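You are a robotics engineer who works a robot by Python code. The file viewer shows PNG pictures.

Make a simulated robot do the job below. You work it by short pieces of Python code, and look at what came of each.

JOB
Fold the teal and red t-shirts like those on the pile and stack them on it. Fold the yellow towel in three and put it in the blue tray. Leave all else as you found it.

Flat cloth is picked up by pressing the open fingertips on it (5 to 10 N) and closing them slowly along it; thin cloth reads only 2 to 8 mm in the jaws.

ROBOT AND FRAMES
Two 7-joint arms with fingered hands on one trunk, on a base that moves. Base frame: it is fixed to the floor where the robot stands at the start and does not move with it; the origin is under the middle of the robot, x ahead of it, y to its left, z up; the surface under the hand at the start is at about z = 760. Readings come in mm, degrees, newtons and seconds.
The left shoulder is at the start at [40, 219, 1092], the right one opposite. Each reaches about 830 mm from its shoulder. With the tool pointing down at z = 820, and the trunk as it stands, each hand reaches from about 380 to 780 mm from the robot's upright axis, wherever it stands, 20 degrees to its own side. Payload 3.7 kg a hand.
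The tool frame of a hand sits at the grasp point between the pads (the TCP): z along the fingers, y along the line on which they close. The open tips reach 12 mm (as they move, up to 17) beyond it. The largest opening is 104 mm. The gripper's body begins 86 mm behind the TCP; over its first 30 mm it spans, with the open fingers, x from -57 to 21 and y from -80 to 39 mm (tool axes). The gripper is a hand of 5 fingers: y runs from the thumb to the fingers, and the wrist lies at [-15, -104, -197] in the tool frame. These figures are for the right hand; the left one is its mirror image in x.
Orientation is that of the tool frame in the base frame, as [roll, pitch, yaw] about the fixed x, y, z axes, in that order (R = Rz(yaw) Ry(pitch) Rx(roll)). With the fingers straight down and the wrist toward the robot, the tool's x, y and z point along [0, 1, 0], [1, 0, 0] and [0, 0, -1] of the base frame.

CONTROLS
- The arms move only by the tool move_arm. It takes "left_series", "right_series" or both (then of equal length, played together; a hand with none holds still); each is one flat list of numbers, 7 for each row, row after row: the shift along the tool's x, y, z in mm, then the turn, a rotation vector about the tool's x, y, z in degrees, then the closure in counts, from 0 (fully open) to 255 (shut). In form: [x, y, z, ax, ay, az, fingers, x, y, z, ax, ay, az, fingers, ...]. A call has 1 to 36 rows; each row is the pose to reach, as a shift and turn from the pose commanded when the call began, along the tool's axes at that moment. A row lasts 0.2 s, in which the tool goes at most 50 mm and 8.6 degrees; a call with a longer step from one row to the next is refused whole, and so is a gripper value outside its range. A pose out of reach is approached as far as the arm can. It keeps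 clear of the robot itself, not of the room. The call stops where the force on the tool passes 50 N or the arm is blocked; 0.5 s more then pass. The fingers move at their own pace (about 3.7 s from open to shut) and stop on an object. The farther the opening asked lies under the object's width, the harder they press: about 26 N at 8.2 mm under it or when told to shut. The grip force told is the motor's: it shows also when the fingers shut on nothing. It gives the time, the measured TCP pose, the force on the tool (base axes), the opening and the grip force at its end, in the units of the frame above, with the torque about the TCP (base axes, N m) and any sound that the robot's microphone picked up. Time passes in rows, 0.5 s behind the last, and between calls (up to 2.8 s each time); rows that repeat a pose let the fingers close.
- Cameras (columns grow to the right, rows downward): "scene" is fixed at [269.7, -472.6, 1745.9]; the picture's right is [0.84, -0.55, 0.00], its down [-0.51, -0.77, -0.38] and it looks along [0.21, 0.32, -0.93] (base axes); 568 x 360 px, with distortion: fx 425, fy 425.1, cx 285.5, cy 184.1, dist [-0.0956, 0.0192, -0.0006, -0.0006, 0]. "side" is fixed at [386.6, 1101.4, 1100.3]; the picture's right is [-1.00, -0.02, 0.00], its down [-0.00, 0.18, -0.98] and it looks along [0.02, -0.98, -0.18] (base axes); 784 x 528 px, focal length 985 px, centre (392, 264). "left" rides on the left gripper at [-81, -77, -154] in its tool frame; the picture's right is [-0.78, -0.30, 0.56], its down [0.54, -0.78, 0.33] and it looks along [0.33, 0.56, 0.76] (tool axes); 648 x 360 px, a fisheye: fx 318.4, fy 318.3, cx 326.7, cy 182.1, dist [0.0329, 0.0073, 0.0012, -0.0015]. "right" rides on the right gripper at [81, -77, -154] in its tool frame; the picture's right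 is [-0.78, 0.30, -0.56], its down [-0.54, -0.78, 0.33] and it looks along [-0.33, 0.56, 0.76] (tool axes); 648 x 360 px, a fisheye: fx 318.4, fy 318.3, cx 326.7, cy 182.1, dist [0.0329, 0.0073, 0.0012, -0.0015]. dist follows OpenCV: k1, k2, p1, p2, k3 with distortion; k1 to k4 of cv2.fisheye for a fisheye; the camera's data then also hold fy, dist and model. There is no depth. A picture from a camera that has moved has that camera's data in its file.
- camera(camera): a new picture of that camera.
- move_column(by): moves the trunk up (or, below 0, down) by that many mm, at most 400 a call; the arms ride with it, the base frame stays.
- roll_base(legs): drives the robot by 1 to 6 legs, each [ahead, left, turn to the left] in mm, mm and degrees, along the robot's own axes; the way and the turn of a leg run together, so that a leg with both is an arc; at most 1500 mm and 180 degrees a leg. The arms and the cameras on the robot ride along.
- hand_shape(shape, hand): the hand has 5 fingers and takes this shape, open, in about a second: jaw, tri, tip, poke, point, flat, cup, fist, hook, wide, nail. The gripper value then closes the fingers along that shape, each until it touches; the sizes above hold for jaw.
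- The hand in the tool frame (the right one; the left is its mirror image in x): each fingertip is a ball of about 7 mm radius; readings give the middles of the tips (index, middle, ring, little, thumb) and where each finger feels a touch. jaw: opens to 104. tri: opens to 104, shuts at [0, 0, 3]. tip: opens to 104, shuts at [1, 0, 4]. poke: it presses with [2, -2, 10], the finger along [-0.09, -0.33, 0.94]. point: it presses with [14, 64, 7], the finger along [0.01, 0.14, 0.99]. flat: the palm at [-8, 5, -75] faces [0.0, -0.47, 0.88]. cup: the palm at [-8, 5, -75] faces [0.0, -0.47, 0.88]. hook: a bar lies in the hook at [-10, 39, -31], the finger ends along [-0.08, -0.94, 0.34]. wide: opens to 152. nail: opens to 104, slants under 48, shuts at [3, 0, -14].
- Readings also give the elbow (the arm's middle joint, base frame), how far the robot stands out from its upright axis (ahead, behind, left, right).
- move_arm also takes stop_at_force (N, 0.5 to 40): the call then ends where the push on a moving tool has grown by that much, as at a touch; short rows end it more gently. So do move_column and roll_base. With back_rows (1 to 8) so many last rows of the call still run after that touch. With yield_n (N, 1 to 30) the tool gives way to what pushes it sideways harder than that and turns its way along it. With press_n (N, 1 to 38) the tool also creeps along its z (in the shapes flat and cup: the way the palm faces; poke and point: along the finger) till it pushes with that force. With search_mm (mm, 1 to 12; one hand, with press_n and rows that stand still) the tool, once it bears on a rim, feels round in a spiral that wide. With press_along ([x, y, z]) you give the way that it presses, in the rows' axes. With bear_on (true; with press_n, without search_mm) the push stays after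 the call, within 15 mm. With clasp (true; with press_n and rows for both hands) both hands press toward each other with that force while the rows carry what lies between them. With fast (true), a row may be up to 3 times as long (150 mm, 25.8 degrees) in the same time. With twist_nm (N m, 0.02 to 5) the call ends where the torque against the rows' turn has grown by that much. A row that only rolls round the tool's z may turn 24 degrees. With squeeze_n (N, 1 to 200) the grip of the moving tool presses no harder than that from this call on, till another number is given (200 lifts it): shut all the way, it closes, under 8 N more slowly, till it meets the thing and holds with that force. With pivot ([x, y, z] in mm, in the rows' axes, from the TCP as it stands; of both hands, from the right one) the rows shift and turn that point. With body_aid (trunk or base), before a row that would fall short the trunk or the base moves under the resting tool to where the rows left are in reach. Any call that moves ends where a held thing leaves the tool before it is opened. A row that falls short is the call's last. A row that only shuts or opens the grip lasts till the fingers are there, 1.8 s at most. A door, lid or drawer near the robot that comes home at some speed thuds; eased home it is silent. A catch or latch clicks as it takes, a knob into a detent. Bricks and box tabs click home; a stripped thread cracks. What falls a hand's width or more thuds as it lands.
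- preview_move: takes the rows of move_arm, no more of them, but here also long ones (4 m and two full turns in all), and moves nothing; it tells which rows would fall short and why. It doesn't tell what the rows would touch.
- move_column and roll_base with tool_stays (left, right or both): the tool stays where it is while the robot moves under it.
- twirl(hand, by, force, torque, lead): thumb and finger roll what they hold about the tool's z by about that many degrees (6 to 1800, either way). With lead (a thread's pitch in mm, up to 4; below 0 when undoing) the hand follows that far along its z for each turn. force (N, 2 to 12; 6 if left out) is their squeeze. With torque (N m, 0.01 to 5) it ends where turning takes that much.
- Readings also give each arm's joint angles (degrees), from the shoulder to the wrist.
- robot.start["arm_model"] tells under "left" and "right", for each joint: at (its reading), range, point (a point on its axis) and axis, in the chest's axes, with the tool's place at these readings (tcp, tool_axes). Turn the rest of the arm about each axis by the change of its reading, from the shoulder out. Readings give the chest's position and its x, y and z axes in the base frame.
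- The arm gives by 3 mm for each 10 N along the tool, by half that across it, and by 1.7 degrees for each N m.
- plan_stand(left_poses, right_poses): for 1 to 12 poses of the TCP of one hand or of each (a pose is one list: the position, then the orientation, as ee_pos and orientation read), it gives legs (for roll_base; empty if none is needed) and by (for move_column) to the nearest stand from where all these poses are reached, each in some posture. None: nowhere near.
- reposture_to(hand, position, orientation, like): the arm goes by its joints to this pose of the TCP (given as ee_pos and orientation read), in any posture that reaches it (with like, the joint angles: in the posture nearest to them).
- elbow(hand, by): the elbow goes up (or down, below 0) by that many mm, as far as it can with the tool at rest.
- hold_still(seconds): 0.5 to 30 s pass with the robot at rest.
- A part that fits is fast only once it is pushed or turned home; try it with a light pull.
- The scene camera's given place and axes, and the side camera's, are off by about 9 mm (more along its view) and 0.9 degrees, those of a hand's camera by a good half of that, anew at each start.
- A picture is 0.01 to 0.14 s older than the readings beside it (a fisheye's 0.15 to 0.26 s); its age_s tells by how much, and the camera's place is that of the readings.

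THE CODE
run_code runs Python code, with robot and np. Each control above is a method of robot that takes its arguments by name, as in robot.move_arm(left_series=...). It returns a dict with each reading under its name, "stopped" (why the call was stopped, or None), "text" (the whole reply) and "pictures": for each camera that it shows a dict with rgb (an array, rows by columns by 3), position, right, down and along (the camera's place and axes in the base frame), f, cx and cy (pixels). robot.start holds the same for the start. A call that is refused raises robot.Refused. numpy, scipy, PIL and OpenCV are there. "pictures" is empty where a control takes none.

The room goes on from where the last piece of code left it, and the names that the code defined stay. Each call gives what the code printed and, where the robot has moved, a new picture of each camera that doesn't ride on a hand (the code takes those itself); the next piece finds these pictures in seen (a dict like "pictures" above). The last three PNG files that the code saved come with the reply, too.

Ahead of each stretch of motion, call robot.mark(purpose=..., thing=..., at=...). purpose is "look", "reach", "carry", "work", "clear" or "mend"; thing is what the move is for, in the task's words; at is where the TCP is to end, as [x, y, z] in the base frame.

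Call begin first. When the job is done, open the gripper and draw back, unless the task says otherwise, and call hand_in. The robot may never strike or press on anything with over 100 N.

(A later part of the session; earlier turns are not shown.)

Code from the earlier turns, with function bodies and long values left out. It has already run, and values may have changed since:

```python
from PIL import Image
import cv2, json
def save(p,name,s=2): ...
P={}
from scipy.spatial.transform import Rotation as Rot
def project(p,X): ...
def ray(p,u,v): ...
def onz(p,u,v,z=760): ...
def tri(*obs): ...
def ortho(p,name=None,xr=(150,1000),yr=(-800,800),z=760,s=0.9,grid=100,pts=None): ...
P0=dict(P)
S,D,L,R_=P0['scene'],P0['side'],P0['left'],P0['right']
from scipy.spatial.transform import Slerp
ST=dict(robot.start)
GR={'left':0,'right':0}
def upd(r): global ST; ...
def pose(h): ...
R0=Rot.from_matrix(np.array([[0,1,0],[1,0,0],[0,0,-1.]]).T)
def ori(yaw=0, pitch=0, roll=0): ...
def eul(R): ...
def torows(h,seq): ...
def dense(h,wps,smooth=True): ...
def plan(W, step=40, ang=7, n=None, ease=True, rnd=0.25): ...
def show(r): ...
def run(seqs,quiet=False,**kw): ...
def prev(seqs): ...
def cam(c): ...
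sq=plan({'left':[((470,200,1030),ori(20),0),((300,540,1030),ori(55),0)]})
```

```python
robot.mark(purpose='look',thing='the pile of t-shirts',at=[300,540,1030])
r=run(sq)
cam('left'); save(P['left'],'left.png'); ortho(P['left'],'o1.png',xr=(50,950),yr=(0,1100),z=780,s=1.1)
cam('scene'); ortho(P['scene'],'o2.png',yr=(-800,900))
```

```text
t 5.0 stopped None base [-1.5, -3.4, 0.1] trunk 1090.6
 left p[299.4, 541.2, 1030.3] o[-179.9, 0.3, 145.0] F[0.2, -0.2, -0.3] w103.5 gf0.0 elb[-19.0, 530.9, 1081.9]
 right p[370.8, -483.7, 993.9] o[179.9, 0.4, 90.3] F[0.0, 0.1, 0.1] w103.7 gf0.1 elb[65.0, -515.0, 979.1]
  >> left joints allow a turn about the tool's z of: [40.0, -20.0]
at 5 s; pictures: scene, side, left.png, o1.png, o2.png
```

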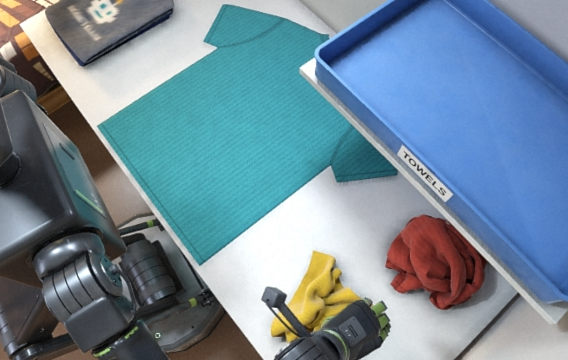

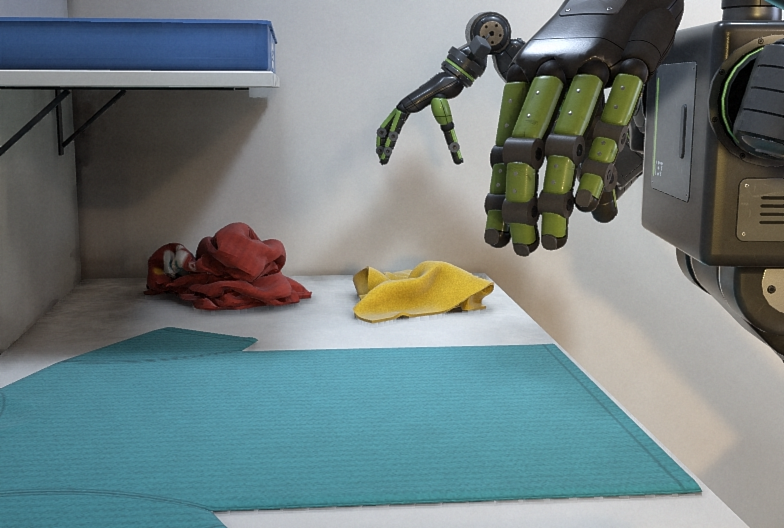

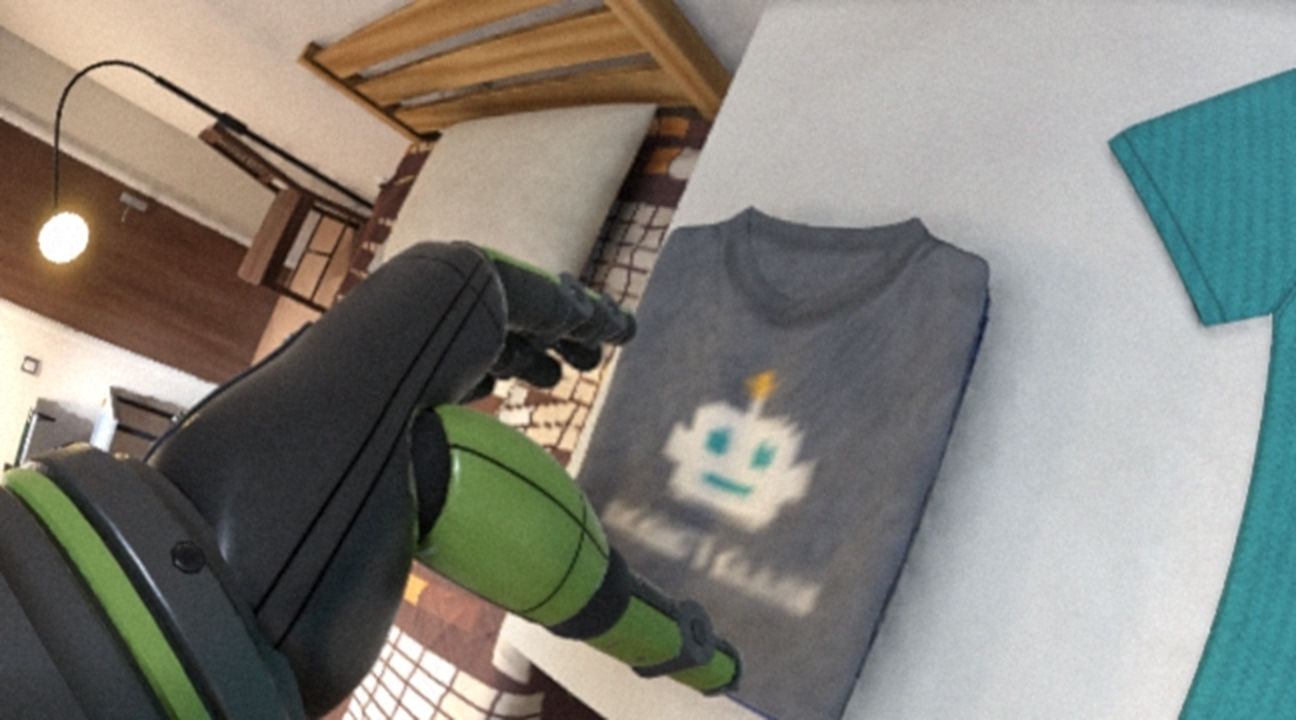

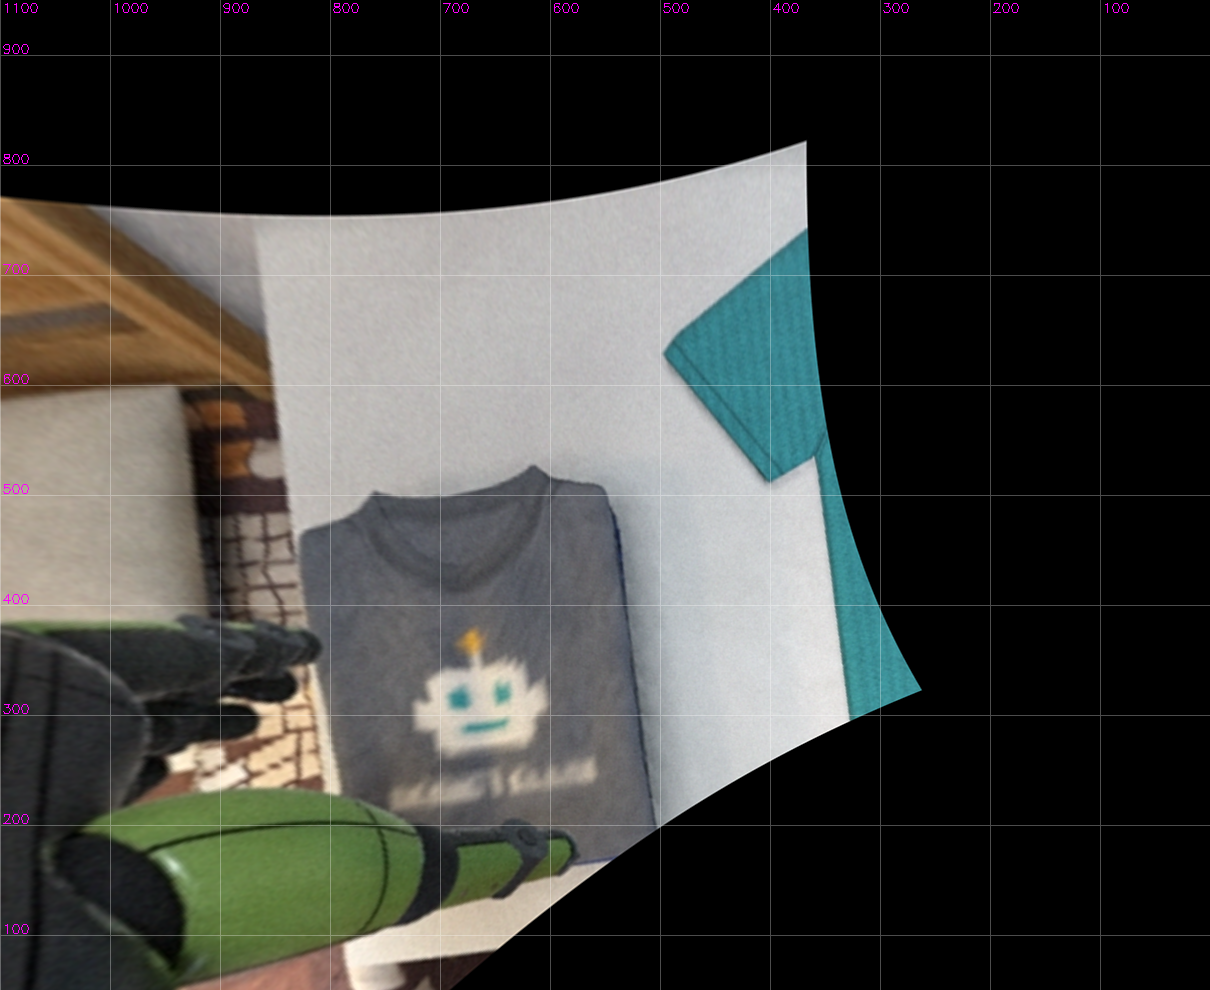

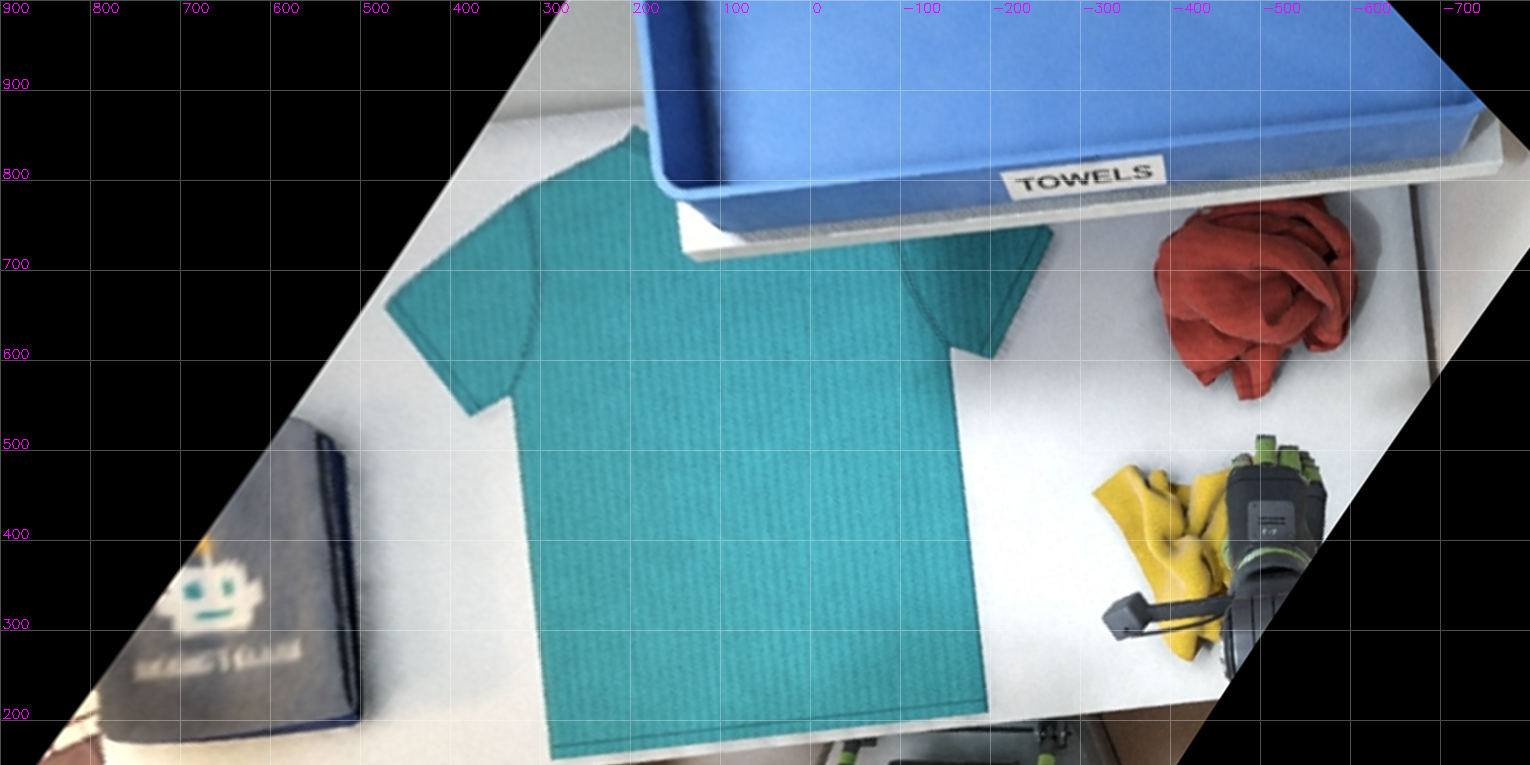

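```python
def crop(p,box,name,s=6):
    im=Image.fromarray(np.asarray(p['rgb']).astype(np.uint8)).crop(box); im=im.resize((int(im.width*s),int(im.height*s)),Image.BICUBIC); im.save(name)
def avg(c,n=6):
    ps=[cam(c) for i in range(n)]; p=dict(ps[-1]); p['rgb']=np.mean([q['rgb'].astype(float) for q in ps],0).round().astype(np.uint8); P[c]=p; return p
S1=avg('scene'); L1=avg('left'); D1=avg('side')
g=dict(S1); g['rgb']=(255*(S1['rgb']/255.)**0.6).astype(np.uint8)
crop(g,(20,0,200,100),'a.png',8)
g=dict(L1); g['rgb']=(255*(L1['rgb']/255.)**0.7).astype(np.uint8)
crop(g,(260,80,540,360),'b.png',4)
crop(D1,(0,320,260,528),'c.png',5)
```

```text
at 5 s; pictures: a.png, b.png, c.png
```

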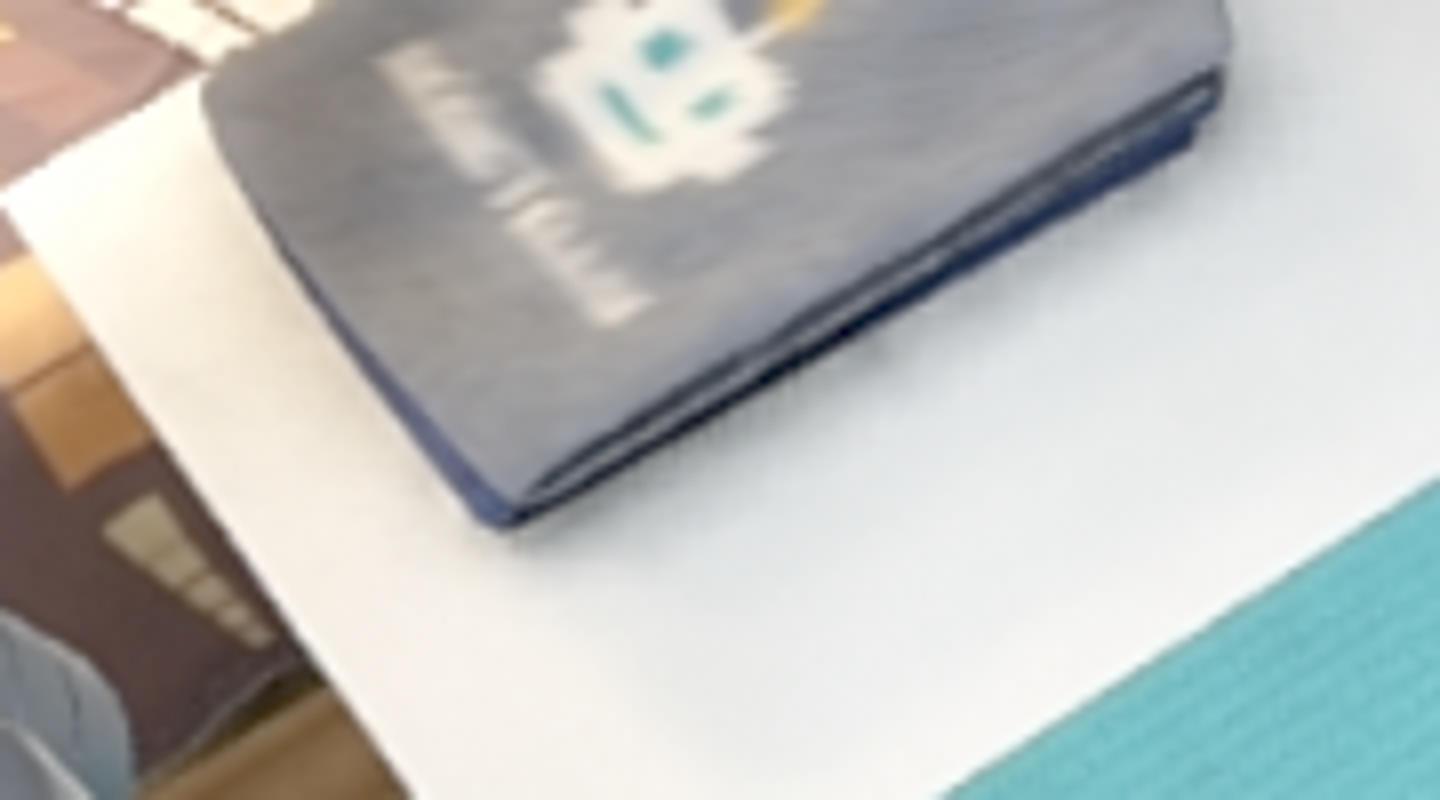

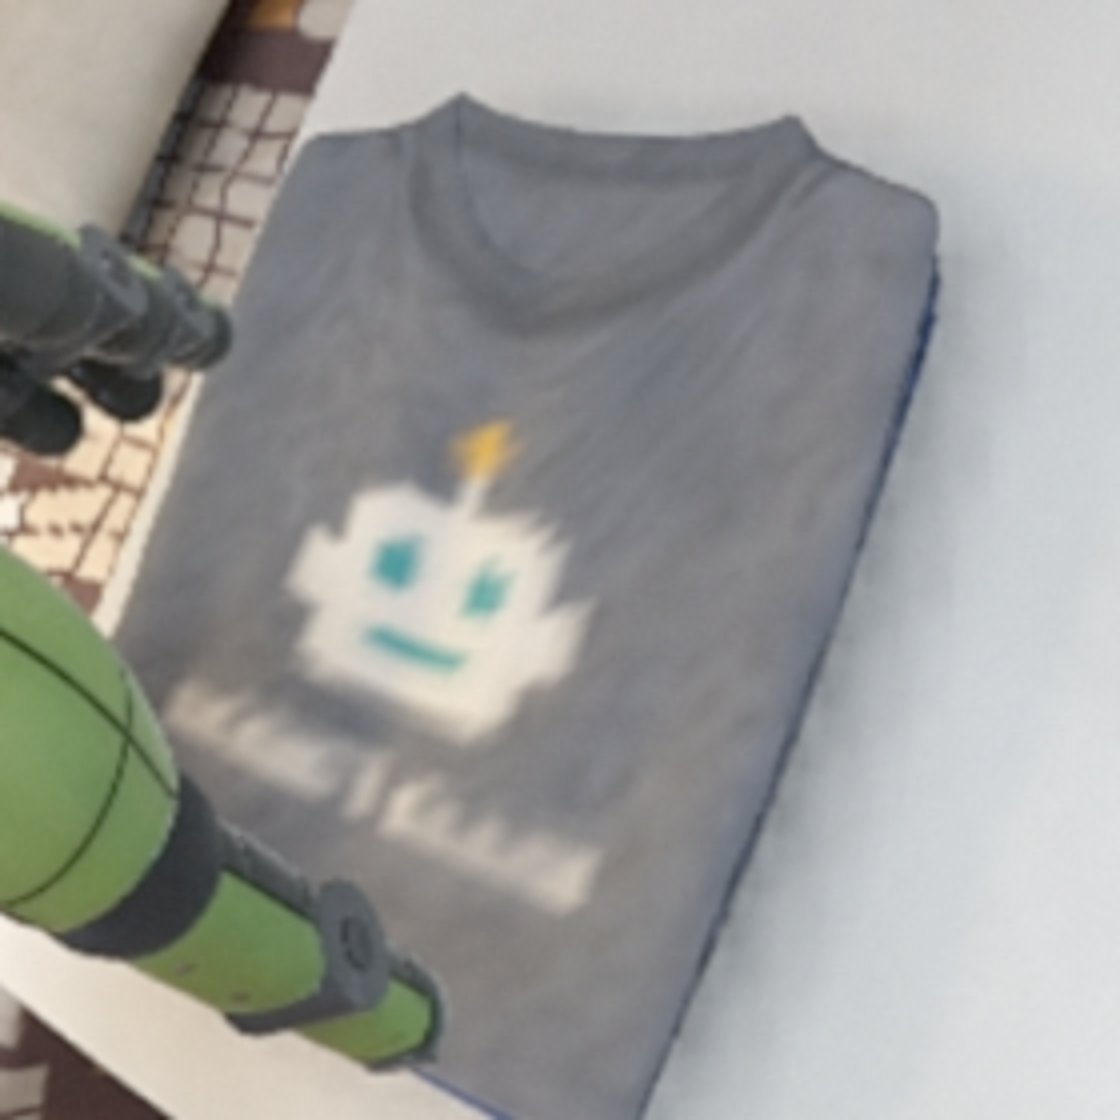

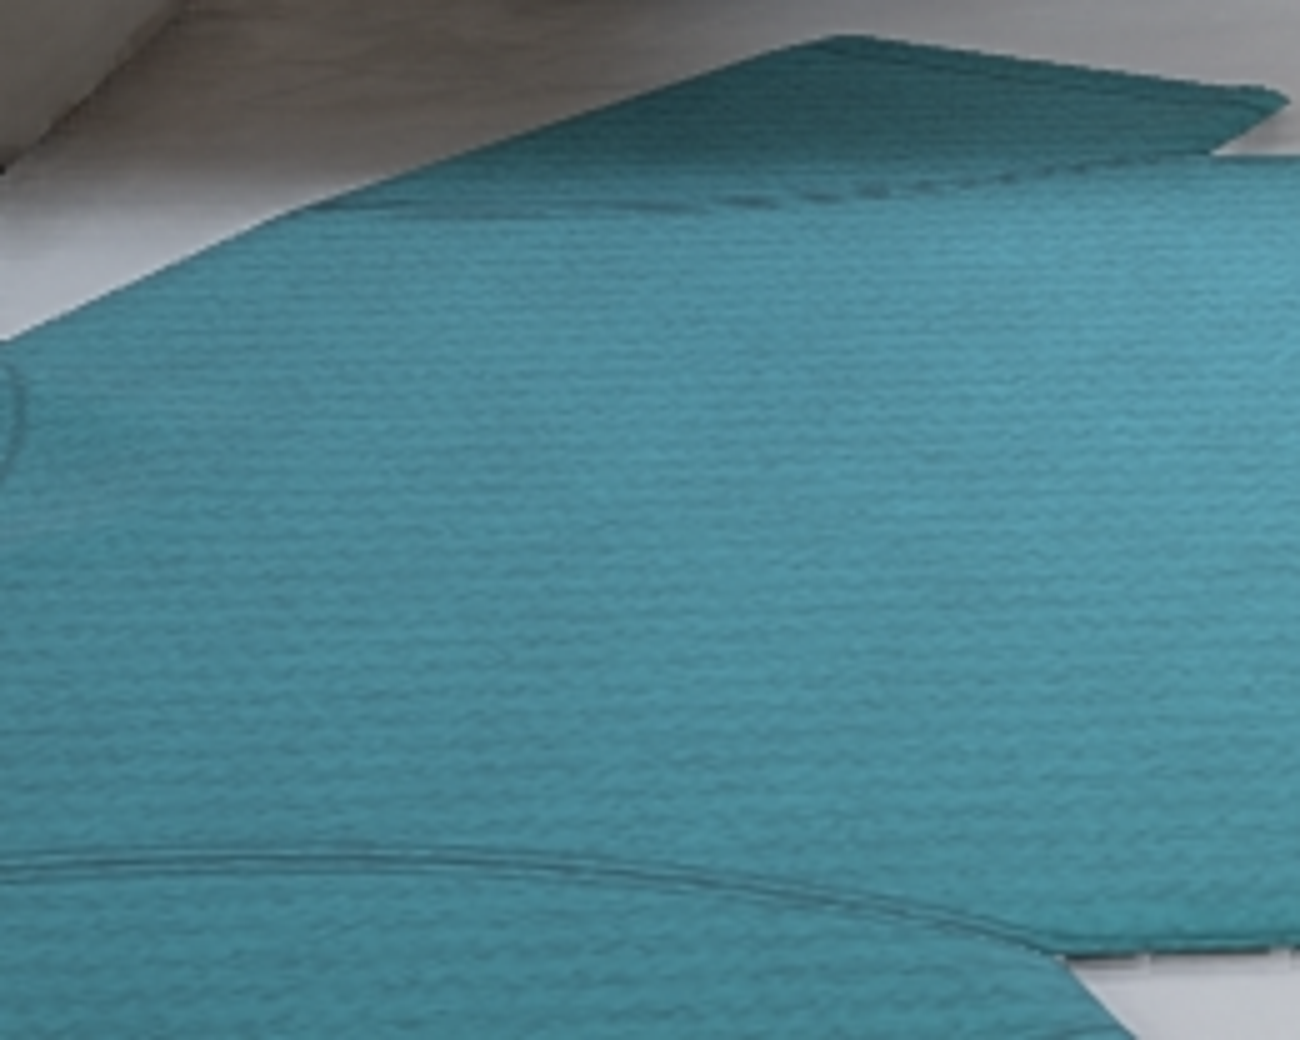

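```python
import time
from scipy.optimize import least_squares
def tips(h,st=None):
    st=st or ST; p=np.array(st[h+'_ee_pos']); Q=Rot.from_euler('xyz',st[h+'_orientation'],degrees=True)
    return p+Q.apply(np.array(st[h+'_fingertips']))
def sheet(items,name,half=14,s=7,cols=7):
    T=[]
    for lab,p,u,v in items:
        M=np.array([[1/s,0,u-half],[0,1/s,v-half]],float)
        im=cv2.warpAffine(np.ascontiguousarray(p['rgb']),M,(2*half*s,2*half*s),flags=cv2.INTER_CUBIC|cv2.WARP_INVERSE_MAP)
        c=half*s; cv2.drawMarker(im,(c,c),(255,0,255),cv2.MARKER_CROSS,14,1); cv2.putText(im,lab,(3,14),0,0.5,(255,0,0),1); im[-1]=255; im[:,-1]=255; T.append(im)
    while len(T)%cols: T.append(np.zeros_like(T[0]))
    Image.fromarray(np.vstack([np.hstack(T[i:i+cols]) for i in range(0,len(T),cols)])).save(name)
def h2(u,v,s): return ((u+.5)/s-.5,(v+.5)/s-.5)
OBS=[('shFL','scene',S1,*h2(750,172,2.5)),('shFL','side',D1,*h2(552,145,2)),('shFL','left',L,*h2(305,237,2)),
('Rtop','scene',S1,*h2(992,436,2.5)),('Rtop','side',D1,*h2(338,655,2)),('Rtop','left',L,*h2(897,164,2)),('Rtop','right',R_,*h2(430,25,2)),
('Rlow','scene',S1,*h2(842,456,2.5)),('Rlow','side',D1,*h2(515,679,2)),('Rlow','left',L,*h2(921,343,2)),('Rlow','right',R_,*h2(264,66,2)),
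('Rpit','scene',S1,*h2(828,413,2.5)),('Rpit','side',D1,*h2(486,700,2)),('Rpit','left',L,*h2(857,364,2)),('Rpit','right',R_,*h2(231,29,2)),
('hemR','scene',S1,*h2(500,662,2.5)),('hemR','side',D1,*h2(1109,688,2)),('hemL','scene',S1,*h2(243,315,2.5)),('hemL','side',D1,*h2(1402,982,2)),
('Lpit','scene',S1,*h2(543,119,2.5)),('Lpit','side',D1,*h2(428,1021,2)),('Lpit','left',L,*h2(430,675,2)),('Lpit','left',L1,*h2(1273,313,2)),
('Llow','scene',S1,203,41),('Llow','left',L,*h2(409,707,2)),('Llow','left',L1,*h2(1206,325,2)),
('Ltop','scene',S1,*h2(558,11,2.5)),('Ltop','left',L1,*h2(1109,144,2)),
('tow','scene',S1,*h2(783,627,2.5)),('tow','left',L,*h2(1193,435,2)),('tow','right',R_,*h2(251,293,2)),
('eyeL','scene',S1,20+h2(665,48,8)[0],h2(665,48,8)[1]),('eyeL','left',L1,260+h2(396,562,4)[0],80+h2(396,562,4)[1]),
('eyeR','scene',S1,20+h2(712,103,8)[0],h2(712,103,8)[1]),('eyeR','left',L1,260+h2(487,592,4)[0],80+h2(487,592,4)[1]),
]
it=[(o[0]+' '+o[1],o[2],o[3],o[4]) for o in OBS]
for nm,p,X in [('Lth0',D,tips('left',robot.start)[4]),('Lmid0',D,tips('left',robot.start)[1]),('Rth0',D,tips('right',robot.start)[4]),('Rmid0',D,tips('right',robot.start)[1]),('Lidx1',D1,tips('left')[0]),('Lmid1',D1,tips('left')[1]),('Lring1',D1,tips('left')[2]),('LidxL',L1,tips('left')[0]),('LthL',L1,tips('left')[4]),('RidxR',R_,tips('right',robot.start)[0]),('RthR',R_,tips('right',robot.start)[4]),('Lidx0 S',S,tips('left',robot.start)[0])]:
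    uv=project(p,X); it.append((nm,p,*uv)); print(nm,uv)
sheet(it,'a.png',cols=8)
```

```text
Lth0 [377.9 154.6]
Lmid0 [279.2 156.9]
Rth0 [454.8 156.6]
Rmid0 [381.2 157.4]
Lidx1 [500.6 228.8]
Lmid1 [529.5 233.3]
Lring1 [559.  229.6]
LidxL [311.7 162. ]
LthL [361.2 334.8]
RidxR [344.1 165.4]
RthR [292.5 337.6]
Lidx0 S [297.6 109.3]
at 5 s; pictures: a.png
```

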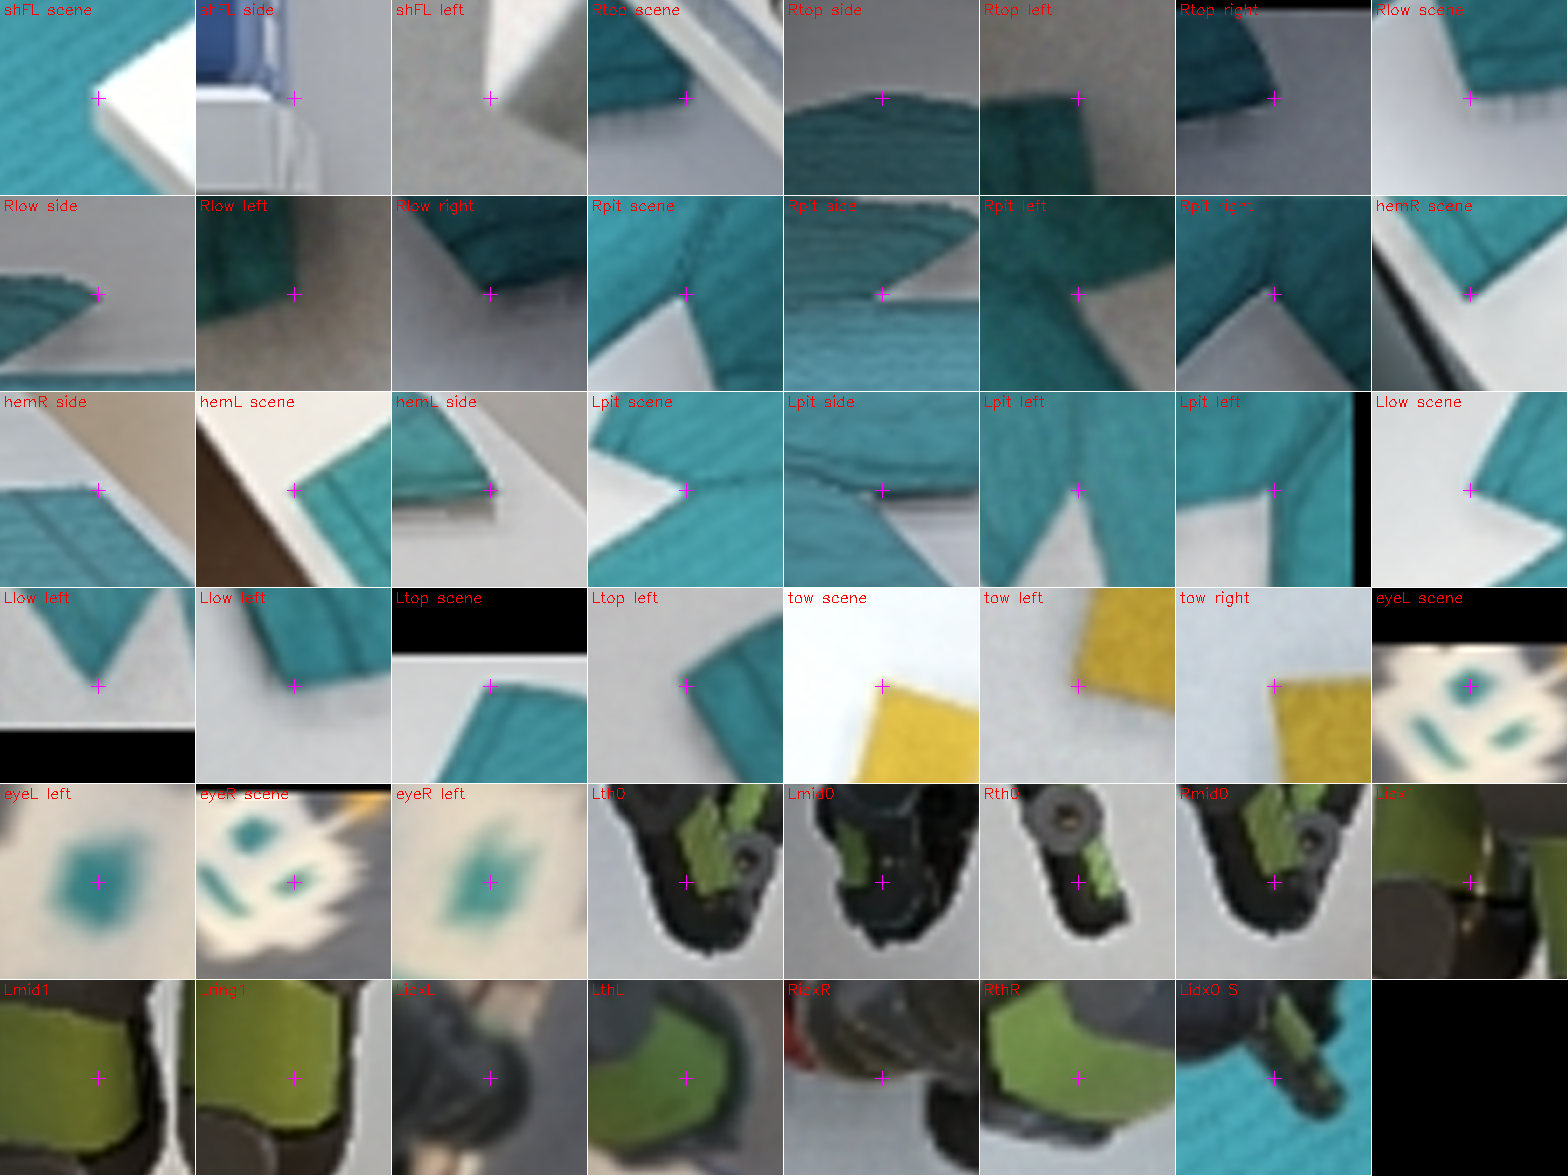

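```python
CORR={c:np.zeros(6) for c in ['scene','side','left','right']}
def fix(p,c,x=None):
    x=CORR[c] if x is None else x
    q=dict(p); B=np.array([p['right'],p['down'],p['along']],float).T
    B2=B@Rot.from_rotvec(x[3:],degrees=True).as_matrix()
    q['position']=np.asarray(p['position'])+B@x[:3]; q['right'],q['down'],q['along']=B2.T; return q
OB=[list(o) for o in OBS]; OB[1][3]-=1.0
KN=[('side',D,tips('left',robot.start)[4],380.5,158.0),('side',D,tips('left',robot.start)[1],280.5,160),('side',D,tips('right',robot.start)[4],457,160.3),('side',D,tips('right',robot.start)[1],381.5,160.5),
('side',D1,tips('left')[0],498,236),('side',D1,tips('left')[1],524,243),('side',D1,tips('left')[2],553,238.5),
('left',L1,tips('left')[0],310.5,162.5),('left',L1,tips('left')[4],360,336),('right',R_,tips('right',robot.start)[0],342,157),('right',R_,tips('right',robot.start)[4],288,335),('scene',S,tips('left',robot.start)[0],303.2,111.7)]
names=sorted(set(o[0] for o in OB)); cams=list(CORR)
X0=np.array([tri(*[(o[2],o[3],o[4]) for o in OB if o[0]==n])[0] for n in names])
flat=['Rtop','Rlow','Rpit','hemR','hemL','Lpit','Llow','Ltop']
def res(z):
    C={c:z[6*i:6*i+6] for i,c in enumerate(cams)}; X=z[24:-1].reshape(-1,3); r=[]
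    for n,c,p,u,v in OB: r+=list((project(fix(p,c,C[c]),X[names.index(n)])-[u,v])/(0.8 if p is not L1 else 1.5))
    for c,p,Xk,u,v in KN:
        d=np.linalg.norm(Xk-p['position']); sg=(3.5 if c in('scene','side') else 2.0)*p['f']/d
        r+=list((project(fix(p,c,C[c]),Xk)-[u,v])/sg)
    for c in cams:
        k=1 if c in('scene','side') else 0.6
        r+=list(C[c][:3]/(np.array([5,5,8])*k))+list(C[c][3:]/(0.6*k))
    for n in flat: r.append((X[names.index(n),2]-z[-1])/1.5)
    r.append((z[-1]-764)/5)
    return np.array(r)
sol=least_squares(res,np.r_[np.zeros(24),X0.ravel(),764],loss='soft_l1')
for i,c in enumerate(cams): CORR[c]=sol.x[6*i:6*i+6]; print(c,np.round(CORR[c],2).tolist())
PT=dict(zip(names,sol.x[24:-1].reshape(-1,3))); print(sol.x[-1], np.sqrt(np.mean(sol.fun**2)))
for n in names: print(n,PT[n])
d=PT['hemL']-PT['hemR']; print('hem angle',np.degrees(np.arctan2(-d[0],d[1])),np.linalg.norm(d))
d=PT['Lpit']-PT['Rpit']; print('pit angle',np.degrees(np.arctan2(-d[0],d[1])),np.linalg.norm(d))
d=PT['Lpit']-PT['hemL']; print(np.degrees(np.arctan2(d[1],d[0])));d=PT['Rpit']-PT['hemR']; print(np.degrees(np.arctan2(d[1],d[0])))
Sf=fix(S1,'scene')
a=onz(Sf,20+2/8,205/8,760); b=onz(Sf,650/2.5,897/2.5,760); d=a-b; print('table front',a,b,np.degrees(np.arctan2(-d[0],d[1])))
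```

```text
scene [-2.51, -1.27, -18.38, 0.05, -0.71, -0.52]
side [2.73, -2.93, -6.21, 0.03, -0.2, -0.28]
left [1.38, -1.41, -2.66, -0.19, -0.04, 0.26]
right [1.81, 2.58, 0.56, -0.18, -0.14, 0.1]
763.9739082518405 0.5148941959588624
Llow [520.1 396.  764. ]
Lpit [544.2 352.7 763.4]
Ltop [640.5 495.1 763.7]
Rlow [ 592.5 -193.4  764.5]
Rpit [ 605.5 -146.7  763.3]
Rtop [ 732.4 -259.5  765.1]
eyeL [315.7 669.4 799.1]
eyeR [320.8 631.7 798.8]
hemL [133.8 301.2 763.9]
hemR [ 191.4 -189.8  764.1]
shFL [ 547.3  -71.7 1121.8]
tow [ 440.7 -307.3  768.6]
hem angle 6.686293217826936 494.32637830335847
pit angle 7.000708526087909 503.094677081416
7.148637341007489
5.940121940081974
table front [ 58.8 797.2 760. ] [ 205.7 -448.1  760. ] 6.73034797938986
at 5 s; pictures: none, as the robot has not moved
```

```python
TH=6.7; RT=Rot.from_euler('z',TH,degrees=True)
def T(p): return RT.inv().apply(np.asarray(p,float))
def B(p): return [float(round(a,1)) for a in RT.apply(np.asarray(p,float))]
def tcam(p,c):
    q=fix(p,c)
    for k in ('position','right','down','along'): q[k]=T(q[k])
    return q
def cam(c,n=3):
    ps=[robot.camera(camera=c)['pictures'][c] for i in range(n)]; p=dict(ps[-1]); p['rgb']=np.mean([q['rgb'].astype(float) for q in ps],0).round().astype(np.uint8)
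    P[c]=tcam(p,c); return P[c]
def pose(h): return T(ST[h+'_ee_pos']), RT.inv()*Rot.from_euler('xyz',ST[h+'_orientation'],degrees=True)
def base():
    x,y,hd=ST['robot x, y, heading']; p=T([x,y,0]); return np.array([p[0],p[1],hd-TH])
def ypr(Q):
    a=(Q*R0.inv()).as_euler('ZYX',degrees=True); return np.array([a[0],-a[1],a[2]])
def mark(purpose,thing,at): robot.mark(purpose=purpose,thing=thing,at=B(at))
def show(r):
    s='t %.1f stopped %s base %s trunk %s'%(ST['t'],r.get('stopped'),base(),ST['chest position'][2])
    for h in ('left','right'):
        p,Q=pose(h)
        s+='\n %s p%s ypr%s F%s w%.1f gf%.1f elb%s'%(h,p,ypr(Q),T(ST[h+'_contact_force']),ST[h+'_gripper_width'],ST[h+'_gripper_force'],T(ST[h+'_elbow']).round())
    print(s)
    std=('t:','left_','right_','trunk travel','robot x','stands out','chest ','left joints allow','right joints allow')
    ex=[l for l in r['text'].split('\n') if l.strip() and (not l.startswith(std) or 'touch' in l)]
    if ex: print('  >>',' | '.join(ex))
for n in names: print(n,T(PT[n]))
print(base())
S1t=tcam(S1,'scene');L1t=tcam(L1,'left');L0t=tcam(L,'left');R0t=tcam(R_,'right');D1t=tcam(D1,'side')
print('pile',[onz(L1t,260+u/4,80+v/4,797) for u,v in [(305,140),(935,205),(462,95),(795,117),(640,1118)]],onz(S1t,20+515/8,497/8,795),onz(S1t,20+205/8,85/8,795))
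print('shelf FR',tri((S1t,1385/2.5,808/2.5),(R0t,1150/2,166/2)))
a=ortho(S1t,None,xr=(100,1000),yr=(-800,850),z=763,s=0.9); Image.fromarray(a).save('o1.png')
# arm model
AM=robot.start['arm_model']
def fk(h,q):
    m=AM[h]; Rm=np.eye(3); t=np.zeros(3); pts=[];axs=[]
    for i in range(7):
        a=np.array(m['axis'][i]);p=np.array(m['point'][i]); pts.append(Rm@p+t); axs.append(Rm@a)
        Ri=Rot.from_rotvec(a*np.radians(q[i]-m['at'][i])).as_matrix()
        t=Rm@(p-Ri@p)+t; Rm=Rm@Ri
    return Rm@np.array(m['tcp'])+t, Rm@np.array(m['tool_axes']).T, np.array(pts), np.array(axs)
p,M,pts,axs=fk('left',ST['left_joint angles']); print(p+ST['chest position'],ST['left_ee_pos'],ST['left_joint angles']); print(pts+ST['chest position'])
```

```text
Llow [562.7 332.6 764. ]
Lpit [581.7 286.8 763.4]
Ltop [693.9 417.  763.7]
Rlow [ 565.9 -261.2  764.5]
Rpit [ 584.3 -216.3  763.3]
Rtop [ 697.1 -343.1  765.1]
eyeL [391.6 628.  799.1]
eyeR [392.3 590.  798.8]
hemL [168.  283.5 763.9]
hemR [ 167.9 -210.8  764.1]
shFL [ 535.2 -135.1 1121.8]
tow [ 401.9 -356.6  768.6]
[-1.9 -3.2 -6.6]
pile [array([548.6, 749.4, 797. ]), array([559.4, 482.2, 797. ]), array([577.7, 679.4, 797. ]), array([584.7, 539.4, 797. ]), array([257.4, 471.3, 797. ])] [244.  472.4 795. ] [243.1 740.7 795. ]
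shelf FR (array([ 537.2, -724.2, 1124.7]), [2.5, 2.5])
[ 298.1  543.7 1029.9] [299.4, 541.2, 1030.3] [105.0, 104.1, -72.7, 120.5, -112.4, 104.2, -119.4]
[[  38.1  153.5 1090.9]
 [  38.1  222.  1090.7]
 [  15.8  314.2 1084.4]
 [ -20.1  534.3 1080.4]
 [  61.3  526.1 1130.3]
 [ 225.1  468.3 1227.4]
 [ 244.4  495.1 1183.3]]
at 5 s; pictures: o1.png
```

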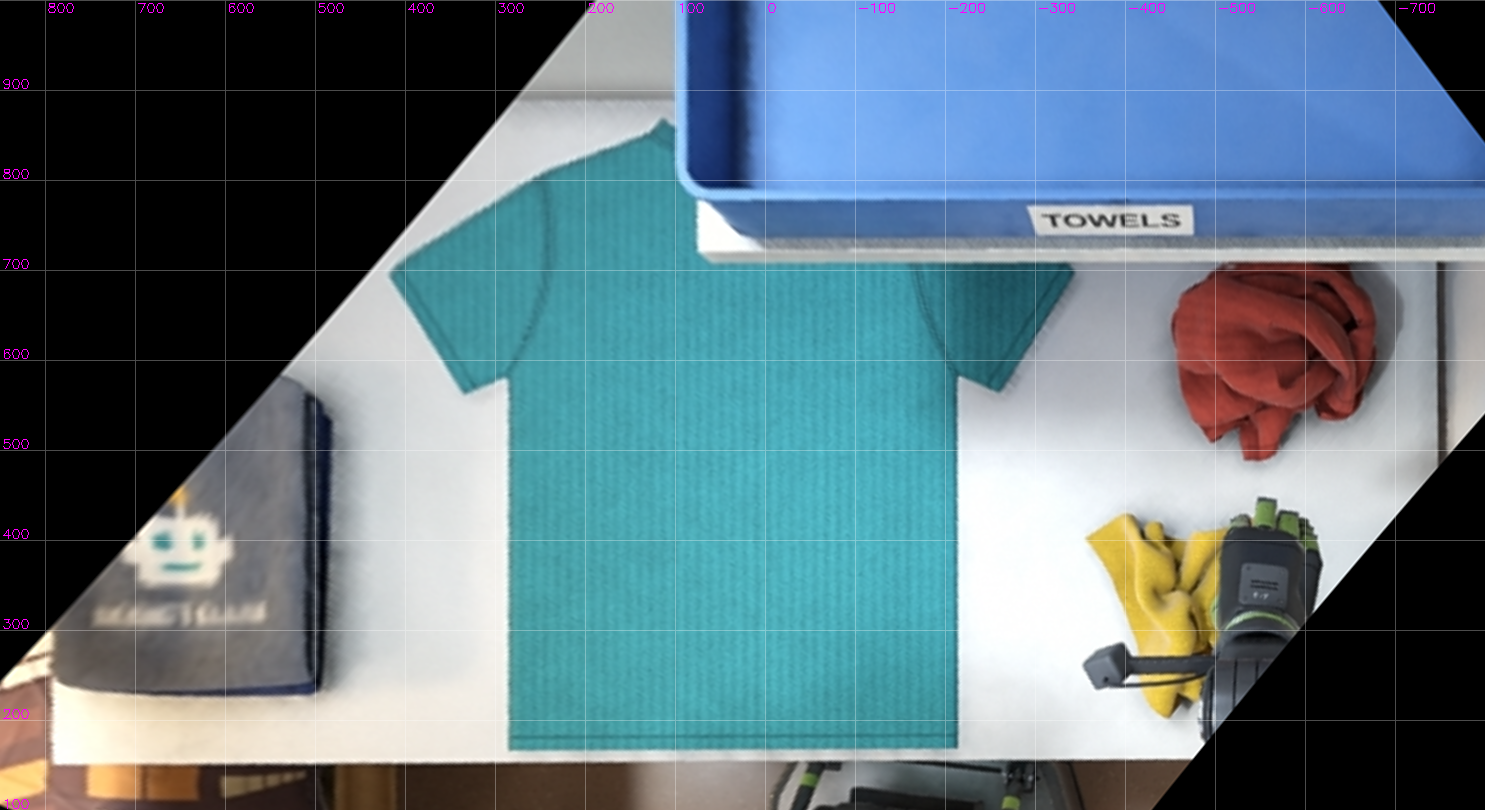

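```python
def tostand(stand,p,Q):
    # pose that, from the present stand, is like (p,Q) from 'stand' (u,v,heading,chest z)
    b=base(); Rr=Rot.from_euler('z',b[2]-stand[2],degrees=True)
    q=Rr.apply(np.asarray(p,float)-[stand[0],stand[1],stand[3]])+[b[0],b[1],ST['chest position'][2]]
    return q,Rr*Q
def test(stand,W,verbose=False):
    a={h+'_series':torows(h,[(*tostand(stand,w[0],w[1]),w[2] if len(w)>2 else 200) for w in ws]) for h,ws in W.items()}
    try: r=robot.preview_move(**a)
    except robot.Refused as e: return 'REF '+str(e)
    t=r['text']
    if not verbose: t=' | '.join(l for l in t.split('\n') if 'fingertips' not in l)
    return t
def foldL(un=200,uf=680,yn=90,yf0=10,yf1=-30,pf=30):
    Lw=[((uf-100,395,900),ori(yf0)),((uf,395,772),ori(yf0)),((uf,310,880),ori(yf0-8,pf*.7)),((uf,171,920),ori((yf0+yf1)/2,pf)),((uf,40,880),ori(yf1+8,pf)),((uf,-55,790),ori(yf1,pf))]
    Rw=[((un+120,100,900),ori(yn-30)),((un,270,772),ori(yn)),((un,235,825),ori(yn)),((un,171,845),ori(yn,10)),((un,110,825),ori(yn,20)),((un,72,785),ori(yn,25))]
    return {'left':Lw,'right':Rw}
t0=time.time()
for st in [(-70,100,0,1090),(-70,170,-20,1090),(-100,200,-20,1050)]:
    print(st,test(st,foldL()),time.time()-t0)
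```

```text
(-70, 100, 0, 1090) left hand would fall short: row 2, 6 (row 2: joint 7 at its end (1 is at the shoulder); short by 10.0 mm and 0.0 degrees; no clear posture reaches the last pose from here; it does with the base 100.0 mm ahead and 0.0 to the left; with body_aid the robot looks for a place from which the rows are in reach) 0.38188767433166504
(-70, 170, -20, 1090) every row is in reach 0.4913816452026367
(-100, 200, -20, 1050) left hand would fall short: row 6 (row 6: the arm is stretched; short by 33.0 mm and 2.0 degrees; the last pose is in reach with the trunk moved by -150.0 mm; with body_aid the robot looks for a place from which the rows are in reach) 0.7901723384857178
at 5 s; pictures: scene, side
```

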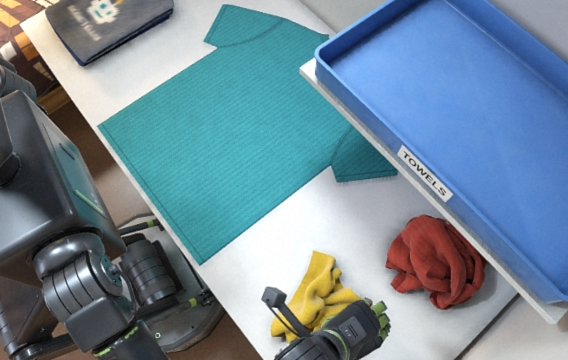

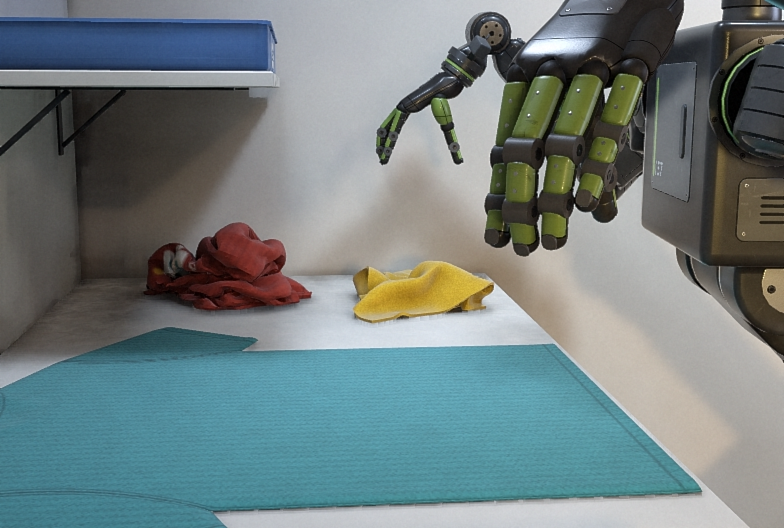

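```python
import re
def short(t):
    if 'every row' in t: return 'ok'
    return ';'.join(m[0][0].upper()+':'+m[1].replace(' ','')+':'+m[2][:12] for m in re.findall(r'(left|right) hand would fall short: row ([\d, to]+?) \(row \d+: ([^;]*)',t)) or t[:60]
for z in (1090,1040):
  for hd in (-10,-20,-30):
    for u in (-40,-70,-100,-130):
        print(z,hd,u,[short(test((u,v,hd,z),foldL())) for v in (60,110,160,210)])
```

```text
1090 -10 -40 ['L:6:joint 5 at i', 'L:6:joint 5 at i', 'ok', 'L:6:joint 2 at i']
1090 -10 -70 ['ok', 'ok', 'L:6:the arm is s', 'L:6:the arm is s']
1090 -10 -100 ['L:2,6:joint 7 at i', 'L:6:the arm is s', 'L:6:the arm is s', 'L:5,6:the arm is s']
1090 -10 -130 ['L:2,3,6:joint 7 at i', 'L:2,6:joint 7 at i', 'L:2,5,6:the arm is s', 'L:2,5,6:the arm is s']
1090 -20 -40 ['L:6:joint 5 at i', 'L:6:joint 5 at i', 'L:6:joint 5 at i', 'ok']
1090 -20 -70 ['L:6:joint 5 at i', 'L:6:joint 5 at i', 'ok', 'L:6:the arm is s']
1090 -20 -100 ['ok', 'ok', 'L:6:the arm is s', 'L:6:the arm is s']
1090 -20 -130 ['L:2:joint 7 at i;R:2:the arm woul', 'L:6:joint 7 at i', 'L:6:the arm is s', 'L:6:the arm is s']
1090 -30 -40 ['L:6:joint 5 at i;R:2,3:the arm woul', 'L:5,6:joint 5 at i', 'L:6:joint 5 at i', 'ok']
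1090 -30 -70 ['L:6:joint 5 at i;R:2,3:the arm woul', 'L:6:joint 5 at i', 'L:6:joint 5 at i', 'ok']
1090 -30 -100 ['R:2,3:joint 2 at i', 'L:6:joint 5 at i', 'L:6:joint 5 at i', 'ok']
1090 -30 -130 ['R:2,3:the arm woul', 'R:2:the arm woul', 'ok', 'L:6:the arm is s']
1040 -10 -40 ['ok', 'ok', 'ok', 'L:6:joint 2 at i']
1040 -10 -70 ['ok', 'ok', 'L:6:the arm is s', 'L:6:the arm is s']
1040 -10 -100 ['ok', 'L:6:joint 7 at i', 'L:6:the arm is s', 'L:6:the arm is s']
1040 -10 -130 ['L:2,6:joint 7 at i', 'L:2,6:joint 7 at i', 'L:2,5,6:the arm is s', 'L:2,5,6:the arm is s']
1040 -20 -40 ['ok', 'L:6:joint 5 at i', 'ok', 'ok']
1040 -20 -70 ['ok', 'ok', 'ok', 'ok']
1040 -20 -100 ['ok', 'ok', 'ok', 'L:6:the arm is s']
1040 -20 -130 ['ok', 'ok', 'L:6:the arm is s', 'L:6:the arm is s']
1040 -30 -40 ['L:6:joint 5 at i;R:2,3:joint 2 at i', 'L:6:joint 5 at i', 'L:6:joint 5 at i', 'ok']
1040 -30 -70 ['R:2,3:joint 2 at i', 'L:6:joint 5 at i', 'ok', 'ok']
1040 -30 -100 ['R:2,3:joint 2 at i', 'ok', 'ok', 'ok']
1040 -30 -130 ['R:2,3:joint 2 at i', 'R:2:joint 2 at i', 'ok', 'L:6:the arm is s']
at 5 s; pictures: scene, side
```

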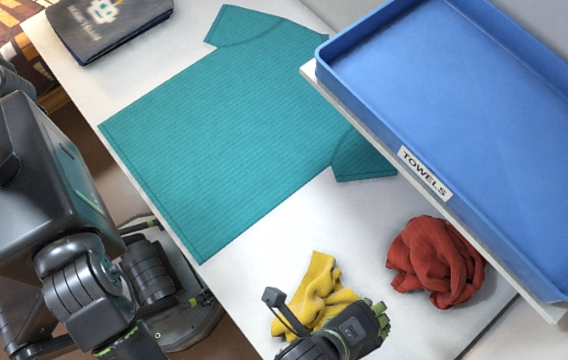

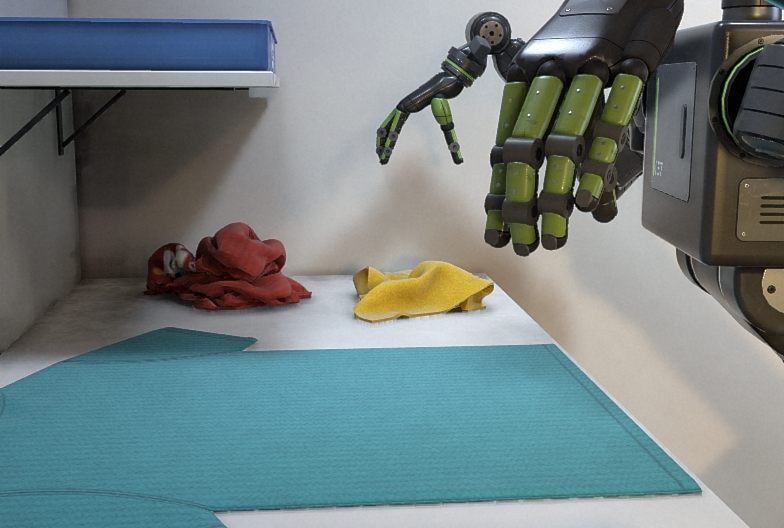

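```python
def leg(u,v,hd):
    b=base(); d=Rot.from_euler('z',-b[2],degrees=True).apply([u-b[0],v-b[1],0])[:2]; th=np.radians(hd-b[2])
    if abs(th)>1e-4:
        V=np.array([[np.sin(th),-(1-np.cos(th))],[1-np.cos(th),np.sin(th)]])/th; d=np.linalg.solve(V,d)
    return [float(d[0]),float(d[1]),float(hd-b[2])]
def drive(u,v,hd,**kw):
    r=upd(robot.roll_base(legs=[leg(u,v,hd)],**kw)); show(r); return r
def column(z,**kw):
    r=upd(robot.move_column(by=float(z-ST['chest position'][2]),**kw)); show(r); return r
def gw(w): return int(round(255*(1-w/104)))
mark('reach','teal t-shirt, left sleeve and hem corner',(675,392,810))
drive(-80,130,-20); column(1040)
sq=plan({'left':[((480,500,960),ori(25),60),((600,430,900),ori(15),110),((675,392,815),ori(10),gw(50))],
         'right':[((300,-230,940),ori(20),60),((290,80,900),ori(65),120),((192,268,815),ori(90),gw(40))]})
def chk(seqs):
    N=len(list(seqs.values())[0]); idx=np.unique(np.linspace(0,N-1,min(N,36)).round().astype(int))
    t=robot.preview_move(**{h+'_series':torows(h,[s[i] for i in idx]) for h,s in seqs.items()})['text']
    ok='every row is in reach' in t and 'fall short' not in t
    if not ok: print(N,'rows:',' | '.join(l for l in t.split('\n') if 'fingertips' not in l))
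    return ok
def go(W,force=False,kw={},**k):
    s=plan(W,**k)
    if chk(s) or force: return run(s,**kw)
    raise RuntimeError('not in reach')
if chk(sq):
    run(sq)
    cam('left');cam('right');cam('scene')
    Image.fromarray(np.vstack([P['left']['rgb'],P['right']['rgb']])).resize((972,1080)).save('a.png')
```

```text
t 6.8 stopped None base [-76.  130.2 -19.8] trunk 1090.6
 left p[ 390.6  539.2 1030. ] ypr[34.9 -0.1 -0.2] F[-0.5 -0.1 -0.3] w103.5 gf0.1 elb[  89.  638. 1082.]
 right p[ 104.7 -447.8  994.5] ypr[-19.8   0.1  -0.4] F[-0.2  0.2 -0.2] w103.7 gf0.1 elb[-193. -373.  978.]
t 8.1 stopped None base [-76.  130.3 -19.9] trunk 1039.7
 left p[390.5 537.9 980.2] ypr[34.8 -0.  -0.2] F[-0.2  0.1  0. ] w103.5 gf0.1 elb[  90.  638. 1032.]
 right p[ 104.1 -448.8  943.5] ypr[-19.8   0.1  -0.4] F[-0.  -0.1 -0.1] w103.7 gf0.1 elb[-193. -373.  928.]
t 14.0 stopped None base [-76.  130.3 -19.9] trunk 1039.8
 left p[675.1 392.6 813.6] ypr[10.2 -0.3  0.1] F[-0.3 -0.1 -0.2] w51.0 gf0.0 elb[ 299.  504. 1023.]
 right p[193.6 267.9 815.5] ypr[89.8  0.   0.3] F[ 0.1  0.1 -0.1] w39.5 gf0.1 elb[ 192. -128.  969.]
at 14 s; pictures: scene, side, a.png
```

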